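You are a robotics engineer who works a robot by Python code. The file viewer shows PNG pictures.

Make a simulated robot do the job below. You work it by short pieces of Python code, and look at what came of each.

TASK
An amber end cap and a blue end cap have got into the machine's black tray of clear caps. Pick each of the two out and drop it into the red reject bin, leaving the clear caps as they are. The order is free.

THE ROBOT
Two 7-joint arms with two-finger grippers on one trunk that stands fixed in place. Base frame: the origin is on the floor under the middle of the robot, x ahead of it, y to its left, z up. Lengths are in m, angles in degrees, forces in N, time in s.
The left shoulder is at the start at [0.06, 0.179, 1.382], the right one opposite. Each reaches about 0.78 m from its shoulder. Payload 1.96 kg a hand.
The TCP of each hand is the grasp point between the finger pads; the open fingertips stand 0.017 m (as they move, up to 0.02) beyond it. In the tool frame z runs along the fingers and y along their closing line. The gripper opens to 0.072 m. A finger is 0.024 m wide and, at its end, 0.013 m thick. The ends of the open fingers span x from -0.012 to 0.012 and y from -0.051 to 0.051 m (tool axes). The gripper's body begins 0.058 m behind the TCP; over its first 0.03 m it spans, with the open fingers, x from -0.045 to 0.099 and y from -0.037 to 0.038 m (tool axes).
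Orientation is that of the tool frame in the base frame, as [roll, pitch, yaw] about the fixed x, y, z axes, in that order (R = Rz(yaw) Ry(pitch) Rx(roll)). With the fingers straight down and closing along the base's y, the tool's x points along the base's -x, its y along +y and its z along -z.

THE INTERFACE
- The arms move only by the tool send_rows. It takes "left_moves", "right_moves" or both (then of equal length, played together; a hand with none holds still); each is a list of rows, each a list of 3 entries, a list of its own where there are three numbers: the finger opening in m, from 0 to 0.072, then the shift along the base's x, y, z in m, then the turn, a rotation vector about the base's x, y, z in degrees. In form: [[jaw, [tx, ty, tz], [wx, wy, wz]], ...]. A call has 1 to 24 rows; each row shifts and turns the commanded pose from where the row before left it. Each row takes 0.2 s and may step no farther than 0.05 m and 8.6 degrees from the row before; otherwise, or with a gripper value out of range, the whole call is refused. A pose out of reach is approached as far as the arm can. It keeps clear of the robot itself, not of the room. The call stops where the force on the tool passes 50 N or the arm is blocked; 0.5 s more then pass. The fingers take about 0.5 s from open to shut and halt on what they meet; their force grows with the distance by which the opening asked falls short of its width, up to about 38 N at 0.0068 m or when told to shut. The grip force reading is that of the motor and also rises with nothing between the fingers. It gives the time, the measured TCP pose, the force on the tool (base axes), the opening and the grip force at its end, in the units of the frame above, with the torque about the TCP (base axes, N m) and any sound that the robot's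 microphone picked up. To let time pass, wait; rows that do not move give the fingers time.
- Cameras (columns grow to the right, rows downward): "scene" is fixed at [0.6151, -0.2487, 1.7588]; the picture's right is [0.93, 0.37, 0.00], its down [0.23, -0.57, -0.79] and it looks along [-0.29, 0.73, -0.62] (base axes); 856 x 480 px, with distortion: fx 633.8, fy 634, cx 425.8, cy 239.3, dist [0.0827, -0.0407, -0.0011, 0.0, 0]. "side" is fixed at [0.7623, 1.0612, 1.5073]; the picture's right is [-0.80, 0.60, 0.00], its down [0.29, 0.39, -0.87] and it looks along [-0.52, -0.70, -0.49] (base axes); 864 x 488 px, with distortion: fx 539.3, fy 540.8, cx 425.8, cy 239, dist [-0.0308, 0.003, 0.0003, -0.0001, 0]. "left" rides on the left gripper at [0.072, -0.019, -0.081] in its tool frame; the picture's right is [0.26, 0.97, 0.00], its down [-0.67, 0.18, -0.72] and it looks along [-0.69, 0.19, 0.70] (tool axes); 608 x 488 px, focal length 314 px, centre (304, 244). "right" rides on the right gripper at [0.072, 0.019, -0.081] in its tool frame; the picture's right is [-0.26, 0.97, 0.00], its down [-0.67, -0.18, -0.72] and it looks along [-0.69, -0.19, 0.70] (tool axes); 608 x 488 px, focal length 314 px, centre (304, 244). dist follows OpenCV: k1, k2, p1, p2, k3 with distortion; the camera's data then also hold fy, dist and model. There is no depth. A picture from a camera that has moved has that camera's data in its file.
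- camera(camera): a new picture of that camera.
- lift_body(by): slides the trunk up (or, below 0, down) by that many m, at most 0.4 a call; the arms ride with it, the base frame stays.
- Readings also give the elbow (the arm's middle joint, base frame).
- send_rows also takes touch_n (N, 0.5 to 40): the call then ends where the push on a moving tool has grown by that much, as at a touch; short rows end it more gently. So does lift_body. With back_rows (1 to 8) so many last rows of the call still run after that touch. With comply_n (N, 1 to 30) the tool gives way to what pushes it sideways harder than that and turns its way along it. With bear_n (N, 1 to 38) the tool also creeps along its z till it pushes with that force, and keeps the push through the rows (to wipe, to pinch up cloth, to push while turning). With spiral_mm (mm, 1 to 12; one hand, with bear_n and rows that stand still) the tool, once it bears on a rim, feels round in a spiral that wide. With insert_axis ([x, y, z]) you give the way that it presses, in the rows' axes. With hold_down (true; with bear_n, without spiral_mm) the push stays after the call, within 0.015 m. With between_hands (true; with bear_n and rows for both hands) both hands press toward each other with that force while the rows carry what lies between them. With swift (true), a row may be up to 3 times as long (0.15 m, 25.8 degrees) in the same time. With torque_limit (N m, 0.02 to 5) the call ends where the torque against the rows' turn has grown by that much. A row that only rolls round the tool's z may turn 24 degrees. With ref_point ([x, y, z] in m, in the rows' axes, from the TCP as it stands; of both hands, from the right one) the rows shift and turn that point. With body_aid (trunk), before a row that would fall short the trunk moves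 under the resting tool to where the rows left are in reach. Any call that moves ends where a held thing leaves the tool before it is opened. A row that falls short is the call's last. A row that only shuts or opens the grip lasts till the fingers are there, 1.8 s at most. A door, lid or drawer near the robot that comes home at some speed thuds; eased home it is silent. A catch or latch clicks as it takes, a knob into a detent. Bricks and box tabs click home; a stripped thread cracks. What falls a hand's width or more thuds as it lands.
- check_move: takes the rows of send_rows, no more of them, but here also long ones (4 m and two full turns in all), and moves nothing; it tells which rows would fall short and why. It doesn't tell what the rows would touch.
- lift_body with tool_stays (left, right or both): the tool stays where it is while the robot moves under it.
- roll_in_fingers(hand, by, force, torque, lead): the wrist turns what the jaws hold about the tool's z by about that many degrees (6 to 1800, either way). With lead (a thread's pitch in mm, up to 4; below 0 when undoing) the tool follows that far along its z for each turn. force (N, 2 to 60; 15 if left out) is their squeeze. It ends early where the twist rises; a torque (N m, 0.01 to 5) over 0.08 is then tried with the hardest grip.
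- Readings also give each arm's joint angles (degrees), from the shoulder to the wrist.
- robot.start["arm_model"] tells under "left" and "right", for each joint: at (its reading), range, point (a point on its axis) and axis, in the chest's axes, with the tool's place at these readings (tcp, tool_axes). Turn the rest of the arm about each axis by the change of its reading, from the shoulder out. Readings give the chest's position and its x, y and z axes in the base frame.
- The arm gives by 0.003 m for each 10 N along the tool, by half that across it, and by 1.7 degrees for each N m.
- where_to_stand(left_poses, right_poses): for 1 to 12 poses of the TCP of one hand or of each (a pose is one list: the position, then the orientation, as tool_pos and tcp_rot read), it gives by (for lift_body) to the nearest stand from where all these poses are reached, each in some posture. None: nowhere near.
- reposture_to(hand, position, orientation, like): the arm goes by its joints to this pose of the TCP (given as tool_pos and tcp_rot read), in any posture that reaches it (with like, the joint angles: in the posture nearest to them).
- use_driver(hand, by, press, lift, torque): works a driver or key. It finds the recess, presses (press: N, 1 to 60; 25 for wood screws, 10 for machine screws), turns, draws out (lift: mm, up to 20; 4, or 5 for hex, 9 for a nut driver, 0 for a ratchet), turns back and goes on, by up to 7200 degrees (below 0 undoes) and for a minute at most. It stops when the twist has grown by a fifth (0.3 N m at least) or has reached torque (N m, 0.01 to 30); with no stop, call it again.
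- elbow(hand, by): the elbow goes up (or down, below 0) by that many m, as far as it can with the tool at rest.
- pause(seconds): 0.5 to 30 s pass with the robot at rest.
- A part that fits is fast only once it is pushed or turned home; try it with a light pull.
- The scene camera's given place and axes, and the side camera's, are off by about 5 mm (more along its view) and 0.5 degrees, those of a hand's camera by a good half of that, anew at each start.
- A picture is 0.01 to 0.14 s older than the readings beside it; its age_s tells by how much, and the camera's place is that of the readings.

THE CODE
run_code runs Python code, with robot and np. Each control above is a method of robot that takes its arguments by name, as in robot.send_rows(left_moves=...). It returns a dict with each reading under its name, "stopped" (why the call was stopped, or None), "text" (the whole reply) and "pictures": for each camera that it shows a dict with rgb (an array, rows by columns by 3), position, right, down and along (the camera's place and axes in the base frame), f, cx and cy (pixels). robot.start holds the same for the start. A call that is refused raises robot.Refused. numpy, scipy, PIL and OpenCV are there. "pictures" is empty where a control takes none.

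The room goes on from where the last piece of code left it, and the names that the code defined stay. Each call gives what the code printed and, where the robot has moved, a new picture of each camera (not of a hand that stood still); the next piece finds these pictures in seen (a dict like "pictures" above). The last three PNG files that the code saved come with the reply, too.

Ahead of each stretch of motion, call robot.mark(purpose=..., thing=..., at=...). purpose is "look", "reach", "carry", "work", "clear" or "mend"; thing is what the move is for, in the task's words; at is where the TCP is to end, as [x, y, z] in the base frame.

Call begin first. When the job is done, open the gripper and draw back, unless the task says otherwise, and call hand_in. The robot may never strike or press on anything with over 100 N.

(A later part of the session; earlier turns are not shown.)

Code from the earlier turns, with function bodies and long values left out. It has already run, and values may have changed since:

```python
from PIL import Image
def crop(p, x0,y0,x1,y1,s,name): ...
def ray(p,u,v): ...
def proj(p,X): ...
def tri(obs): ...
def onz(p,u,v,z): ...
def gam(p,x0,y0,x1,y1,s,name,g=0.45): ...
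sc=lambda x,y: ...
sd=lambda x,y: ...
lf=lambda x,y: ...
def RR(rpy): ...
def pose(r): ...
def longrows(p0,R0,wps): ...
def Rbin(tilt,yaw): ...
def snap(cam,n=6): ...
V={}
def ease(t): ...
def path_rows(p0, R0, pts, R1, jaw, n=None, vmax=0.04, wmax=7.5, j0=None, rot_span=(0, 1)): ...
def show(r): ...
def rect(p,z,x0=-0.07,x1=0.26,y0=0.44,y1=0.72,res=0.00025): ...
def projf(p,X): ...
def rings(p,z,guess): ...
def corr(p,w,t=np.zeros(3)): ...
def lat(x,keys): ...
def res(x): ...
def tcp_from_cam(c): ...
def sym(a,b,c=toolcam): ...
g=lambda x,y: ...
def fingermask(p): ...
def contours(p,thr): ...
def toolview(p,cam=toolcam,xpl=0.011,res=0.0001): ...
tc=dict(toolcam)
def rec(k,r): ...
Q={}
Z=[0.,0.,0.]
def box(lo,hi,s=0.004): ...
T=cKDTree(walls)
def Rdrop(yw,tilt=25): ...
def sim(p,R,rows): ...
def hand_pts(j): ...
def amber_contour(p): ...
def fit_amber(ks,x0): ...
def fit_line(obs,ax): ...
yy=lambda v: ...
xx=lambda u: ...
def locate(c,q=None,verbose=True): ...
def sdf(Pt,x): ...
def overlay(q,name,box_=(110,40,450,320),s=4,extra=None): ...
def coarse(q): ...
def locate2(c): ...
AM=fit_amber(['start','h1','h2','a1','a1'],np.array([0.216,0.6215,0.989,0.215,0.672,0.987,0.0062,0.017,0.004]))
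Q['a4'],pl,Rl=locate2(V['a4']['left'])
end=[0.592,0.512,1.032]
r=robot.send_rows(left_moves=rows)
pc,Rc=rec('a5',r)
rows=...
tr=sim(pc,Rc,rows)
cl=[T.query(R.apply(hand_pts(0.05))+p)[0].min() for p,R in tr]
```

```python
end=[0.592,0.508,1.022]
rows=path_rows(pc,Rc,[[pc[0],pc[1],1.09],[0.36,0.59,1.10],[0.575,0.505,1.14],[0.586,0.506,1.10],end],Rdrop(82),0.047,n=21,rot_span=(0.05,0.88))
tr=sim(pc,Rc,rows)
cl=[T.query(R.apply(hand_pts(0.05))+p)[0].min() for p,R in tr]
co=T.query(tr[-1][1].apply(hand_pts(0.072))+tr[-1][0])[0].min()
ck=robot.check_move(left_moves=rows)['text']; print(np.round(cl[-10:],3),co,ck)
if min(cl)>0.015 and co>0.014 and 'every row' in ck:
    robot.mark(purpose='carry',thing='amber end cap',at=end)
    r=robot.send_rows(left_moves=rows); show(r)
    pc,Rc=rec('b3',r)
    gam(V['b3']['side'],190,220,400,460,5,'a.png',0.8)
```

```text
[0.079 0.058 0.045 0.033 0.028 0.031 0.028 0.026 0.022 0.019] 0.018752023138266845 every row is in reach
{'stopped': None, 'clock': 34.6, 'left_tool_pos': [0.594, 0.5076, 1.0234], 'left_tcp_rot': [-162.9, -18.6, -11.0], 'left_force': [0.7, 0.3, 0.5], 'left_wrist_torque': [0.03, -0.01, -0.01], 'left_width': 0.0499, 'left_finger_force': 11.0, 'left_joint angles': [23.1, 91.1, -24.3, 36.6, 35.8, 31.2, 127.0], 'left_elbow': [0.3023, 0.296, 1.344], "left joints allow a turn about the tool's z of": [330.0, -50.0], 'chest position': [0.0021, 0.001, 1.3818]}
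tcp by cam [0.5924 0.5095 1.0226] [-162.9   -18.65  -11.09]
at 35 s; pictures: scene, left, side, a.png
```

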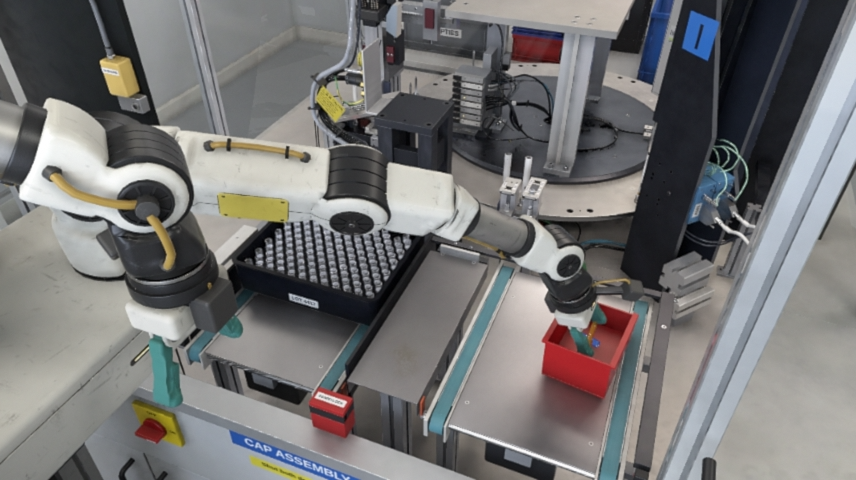

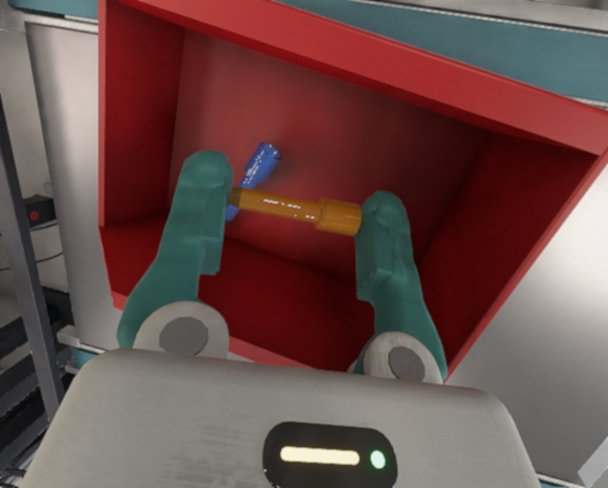

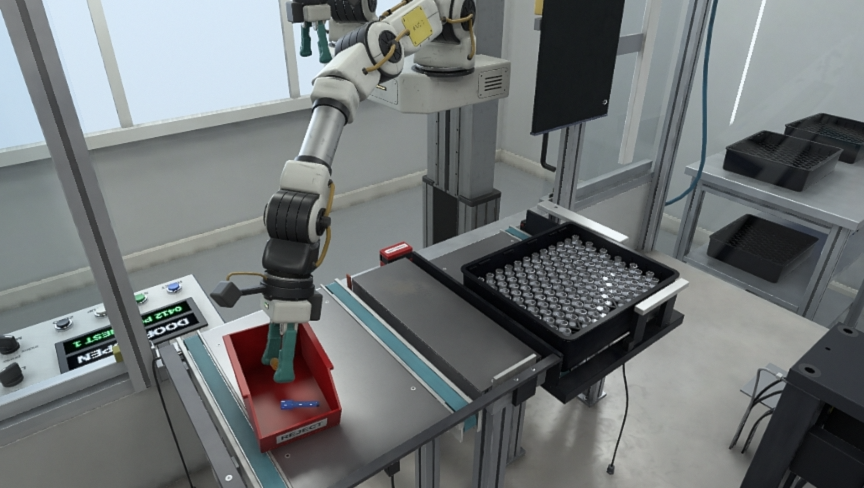

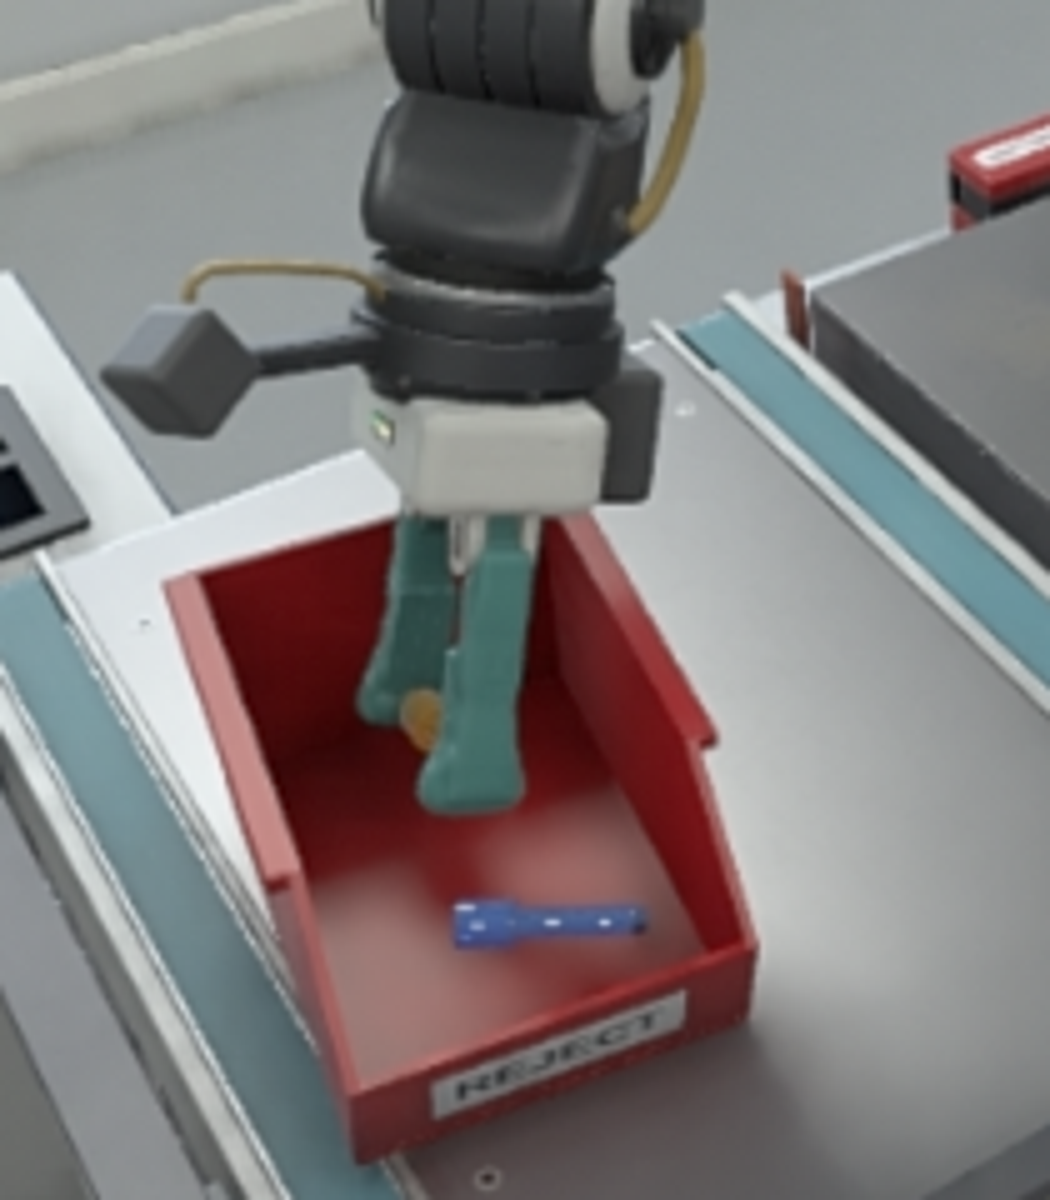

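```python
end=[0.47,0.45,1.19]
back=path_rows(pc,Rc,[[0.582,0.504,1.10],[0.55,0.49,1.16],end],Rc,0.072,n=10)
tr=sim(pc,Rc,back)
cl=[T.query(R.apply(hand_pts(0.072))+p)[0].min() for p,R in tr]
rows=[[0.072,Z,Z]]+back
ck=robot.check_move(left_moves=rows)['text']; print(np.round(cl,3),ck)
if min(cl)>0.014 and 'every row' in ck:
    robot.mark(purpose='clear',thing='amber end cap',at=end)
    r=robot.send_rows(left_moves=rows); print(r['text'])
    pc,Rc=rec('end',r)
    gam(V['end']['side'],205,300,355,460,7,'a.png',0.8)
    def pair(c,b,s,name):
        ims=[np.array(Image.fromarray(V[k][c]['rgb'].astype(np.uint8)).crop(b).resize(((b[2]-b[0])*s,(b[3]-b[1])*s),Image.BICUBIC)) for k in('start','end')]
        Image.fromarray(np.vstack(ims)).save(name)
    pair('side',(450,210,695,360),4,'b.png'); pair('scene',(220,180,440,325),4,'c.png')
```

```text
[0.02  0.018 0.021 0.036 0.061 0.085 0.107 0.126 0.138 0.143] every row is in reach
clock: 38.0
left_tool_pos: [0.4702, 0.4478, 1.1914]
left_tcp_rot: [-162.9, -18.7, -11.0]
left_force: [-0.6, -0.3, -0.1]
left_wrist_torque: [0.0, -0.02, -0.02]
left_width: 0.0723
left_finger_force: 0.0
left_joint angles: [17.2, 36.8, -19.1, 105.3, 36.9, 17.1, 108.3]
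left_elbow: [0.2351, 0.2428, 1.5777]
right_tool_pos: [0.2764, 0.0446, 1.3136]
right_tcp_rot: [-180.0, 0.1, -179.9]
right_force: [-0.1, 0.2, 0.7]
right_wrist_torque: [-0.01, 0.01, 0.0]
right_width: 0.072
right_finger_force: 0.0
right_joint angles: [-39.1, -1.0, 6.8, 125.6, 0.1, 55.2, 45.8]
right_elbow: [0.0792, -0.1573, 1.6518]
left joints allow a turn about the tool's z of: [360.0, -80.0]
trunk travel left (down, up): [-0.927, 0.063]
chest position: [0.0017, 0.0017, 1.3817]
chest axes: [[1.0, 0.0, -0.0011], [0.0, 1.0, -0.0011], [0.0011, 0.0011, 1.0]]
tcp by cam [0.4712 0.4489 1.1896] [-162.84  -18.67  -11.2 ]
at 38 s; pictures: scene, left, side, a.png, b.png, c.png
```

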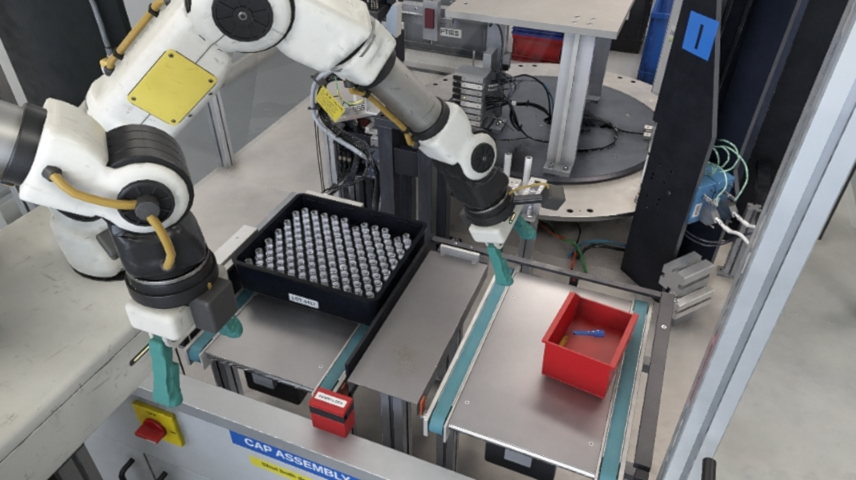

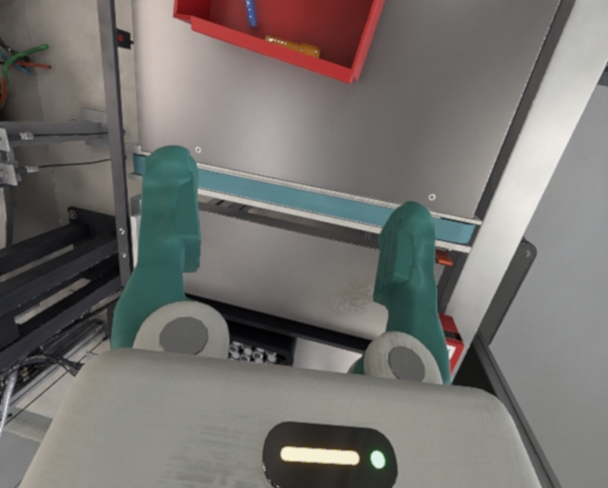

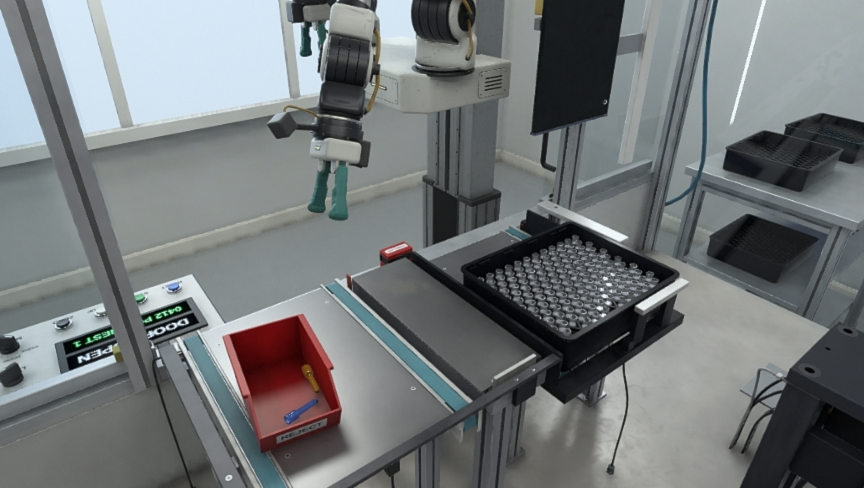

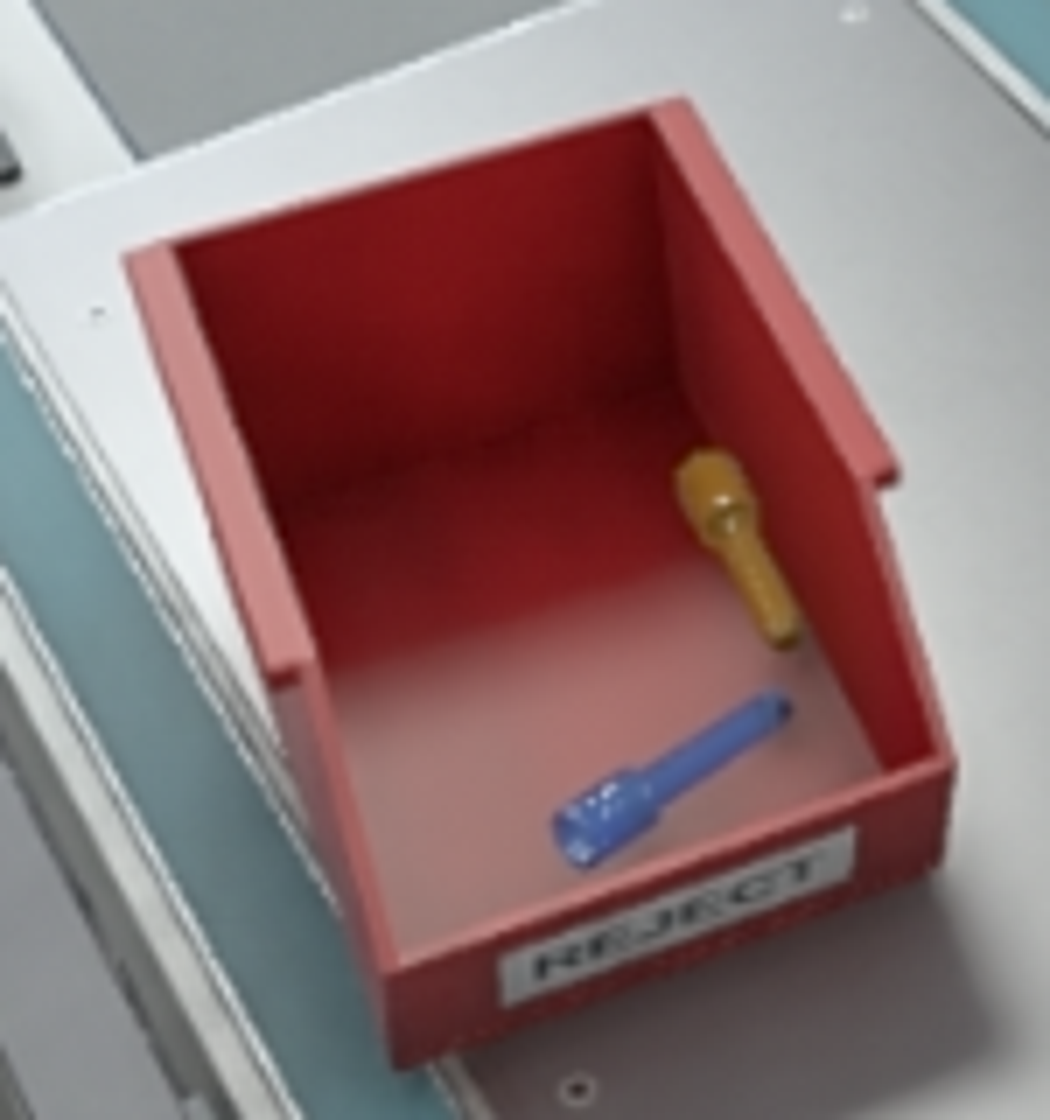

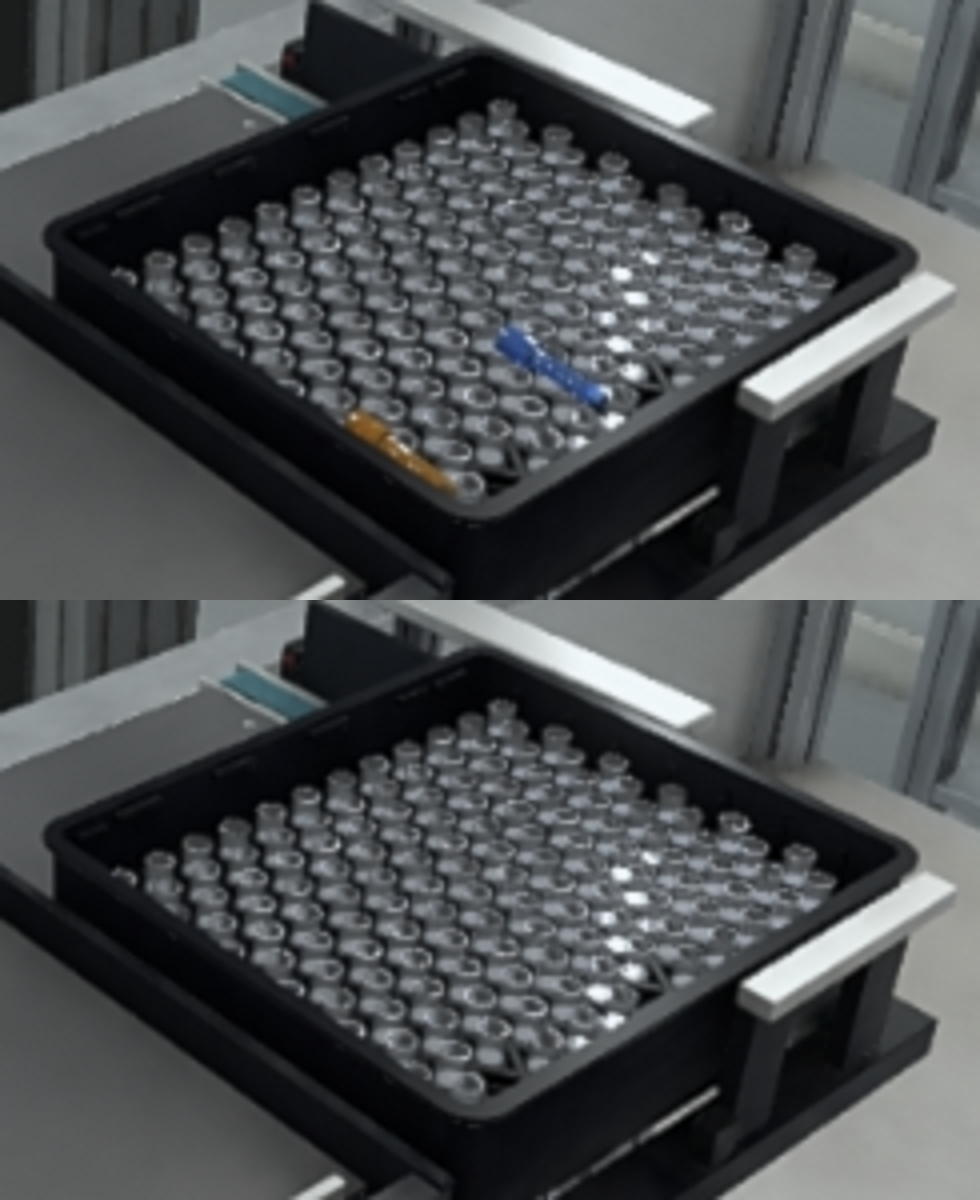

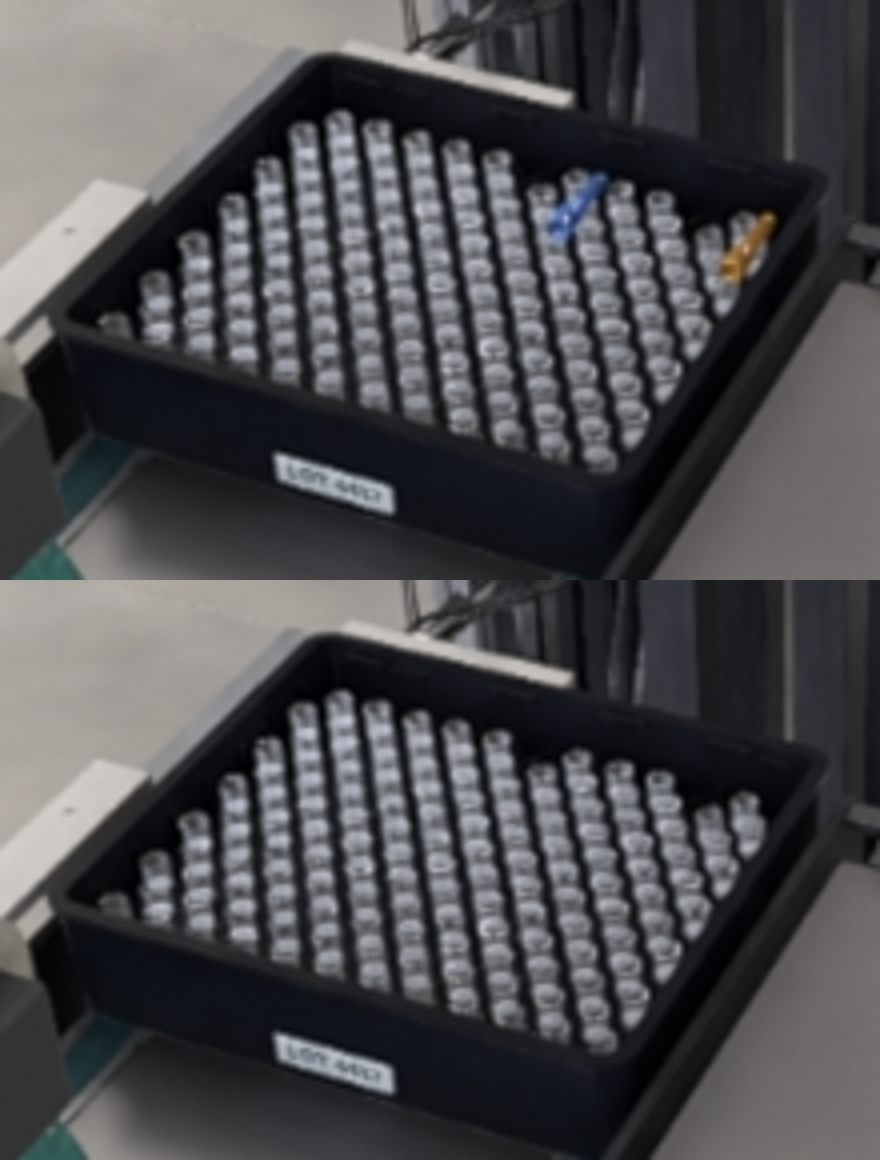

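Request:
hand_in()

```text
Handed in.
```

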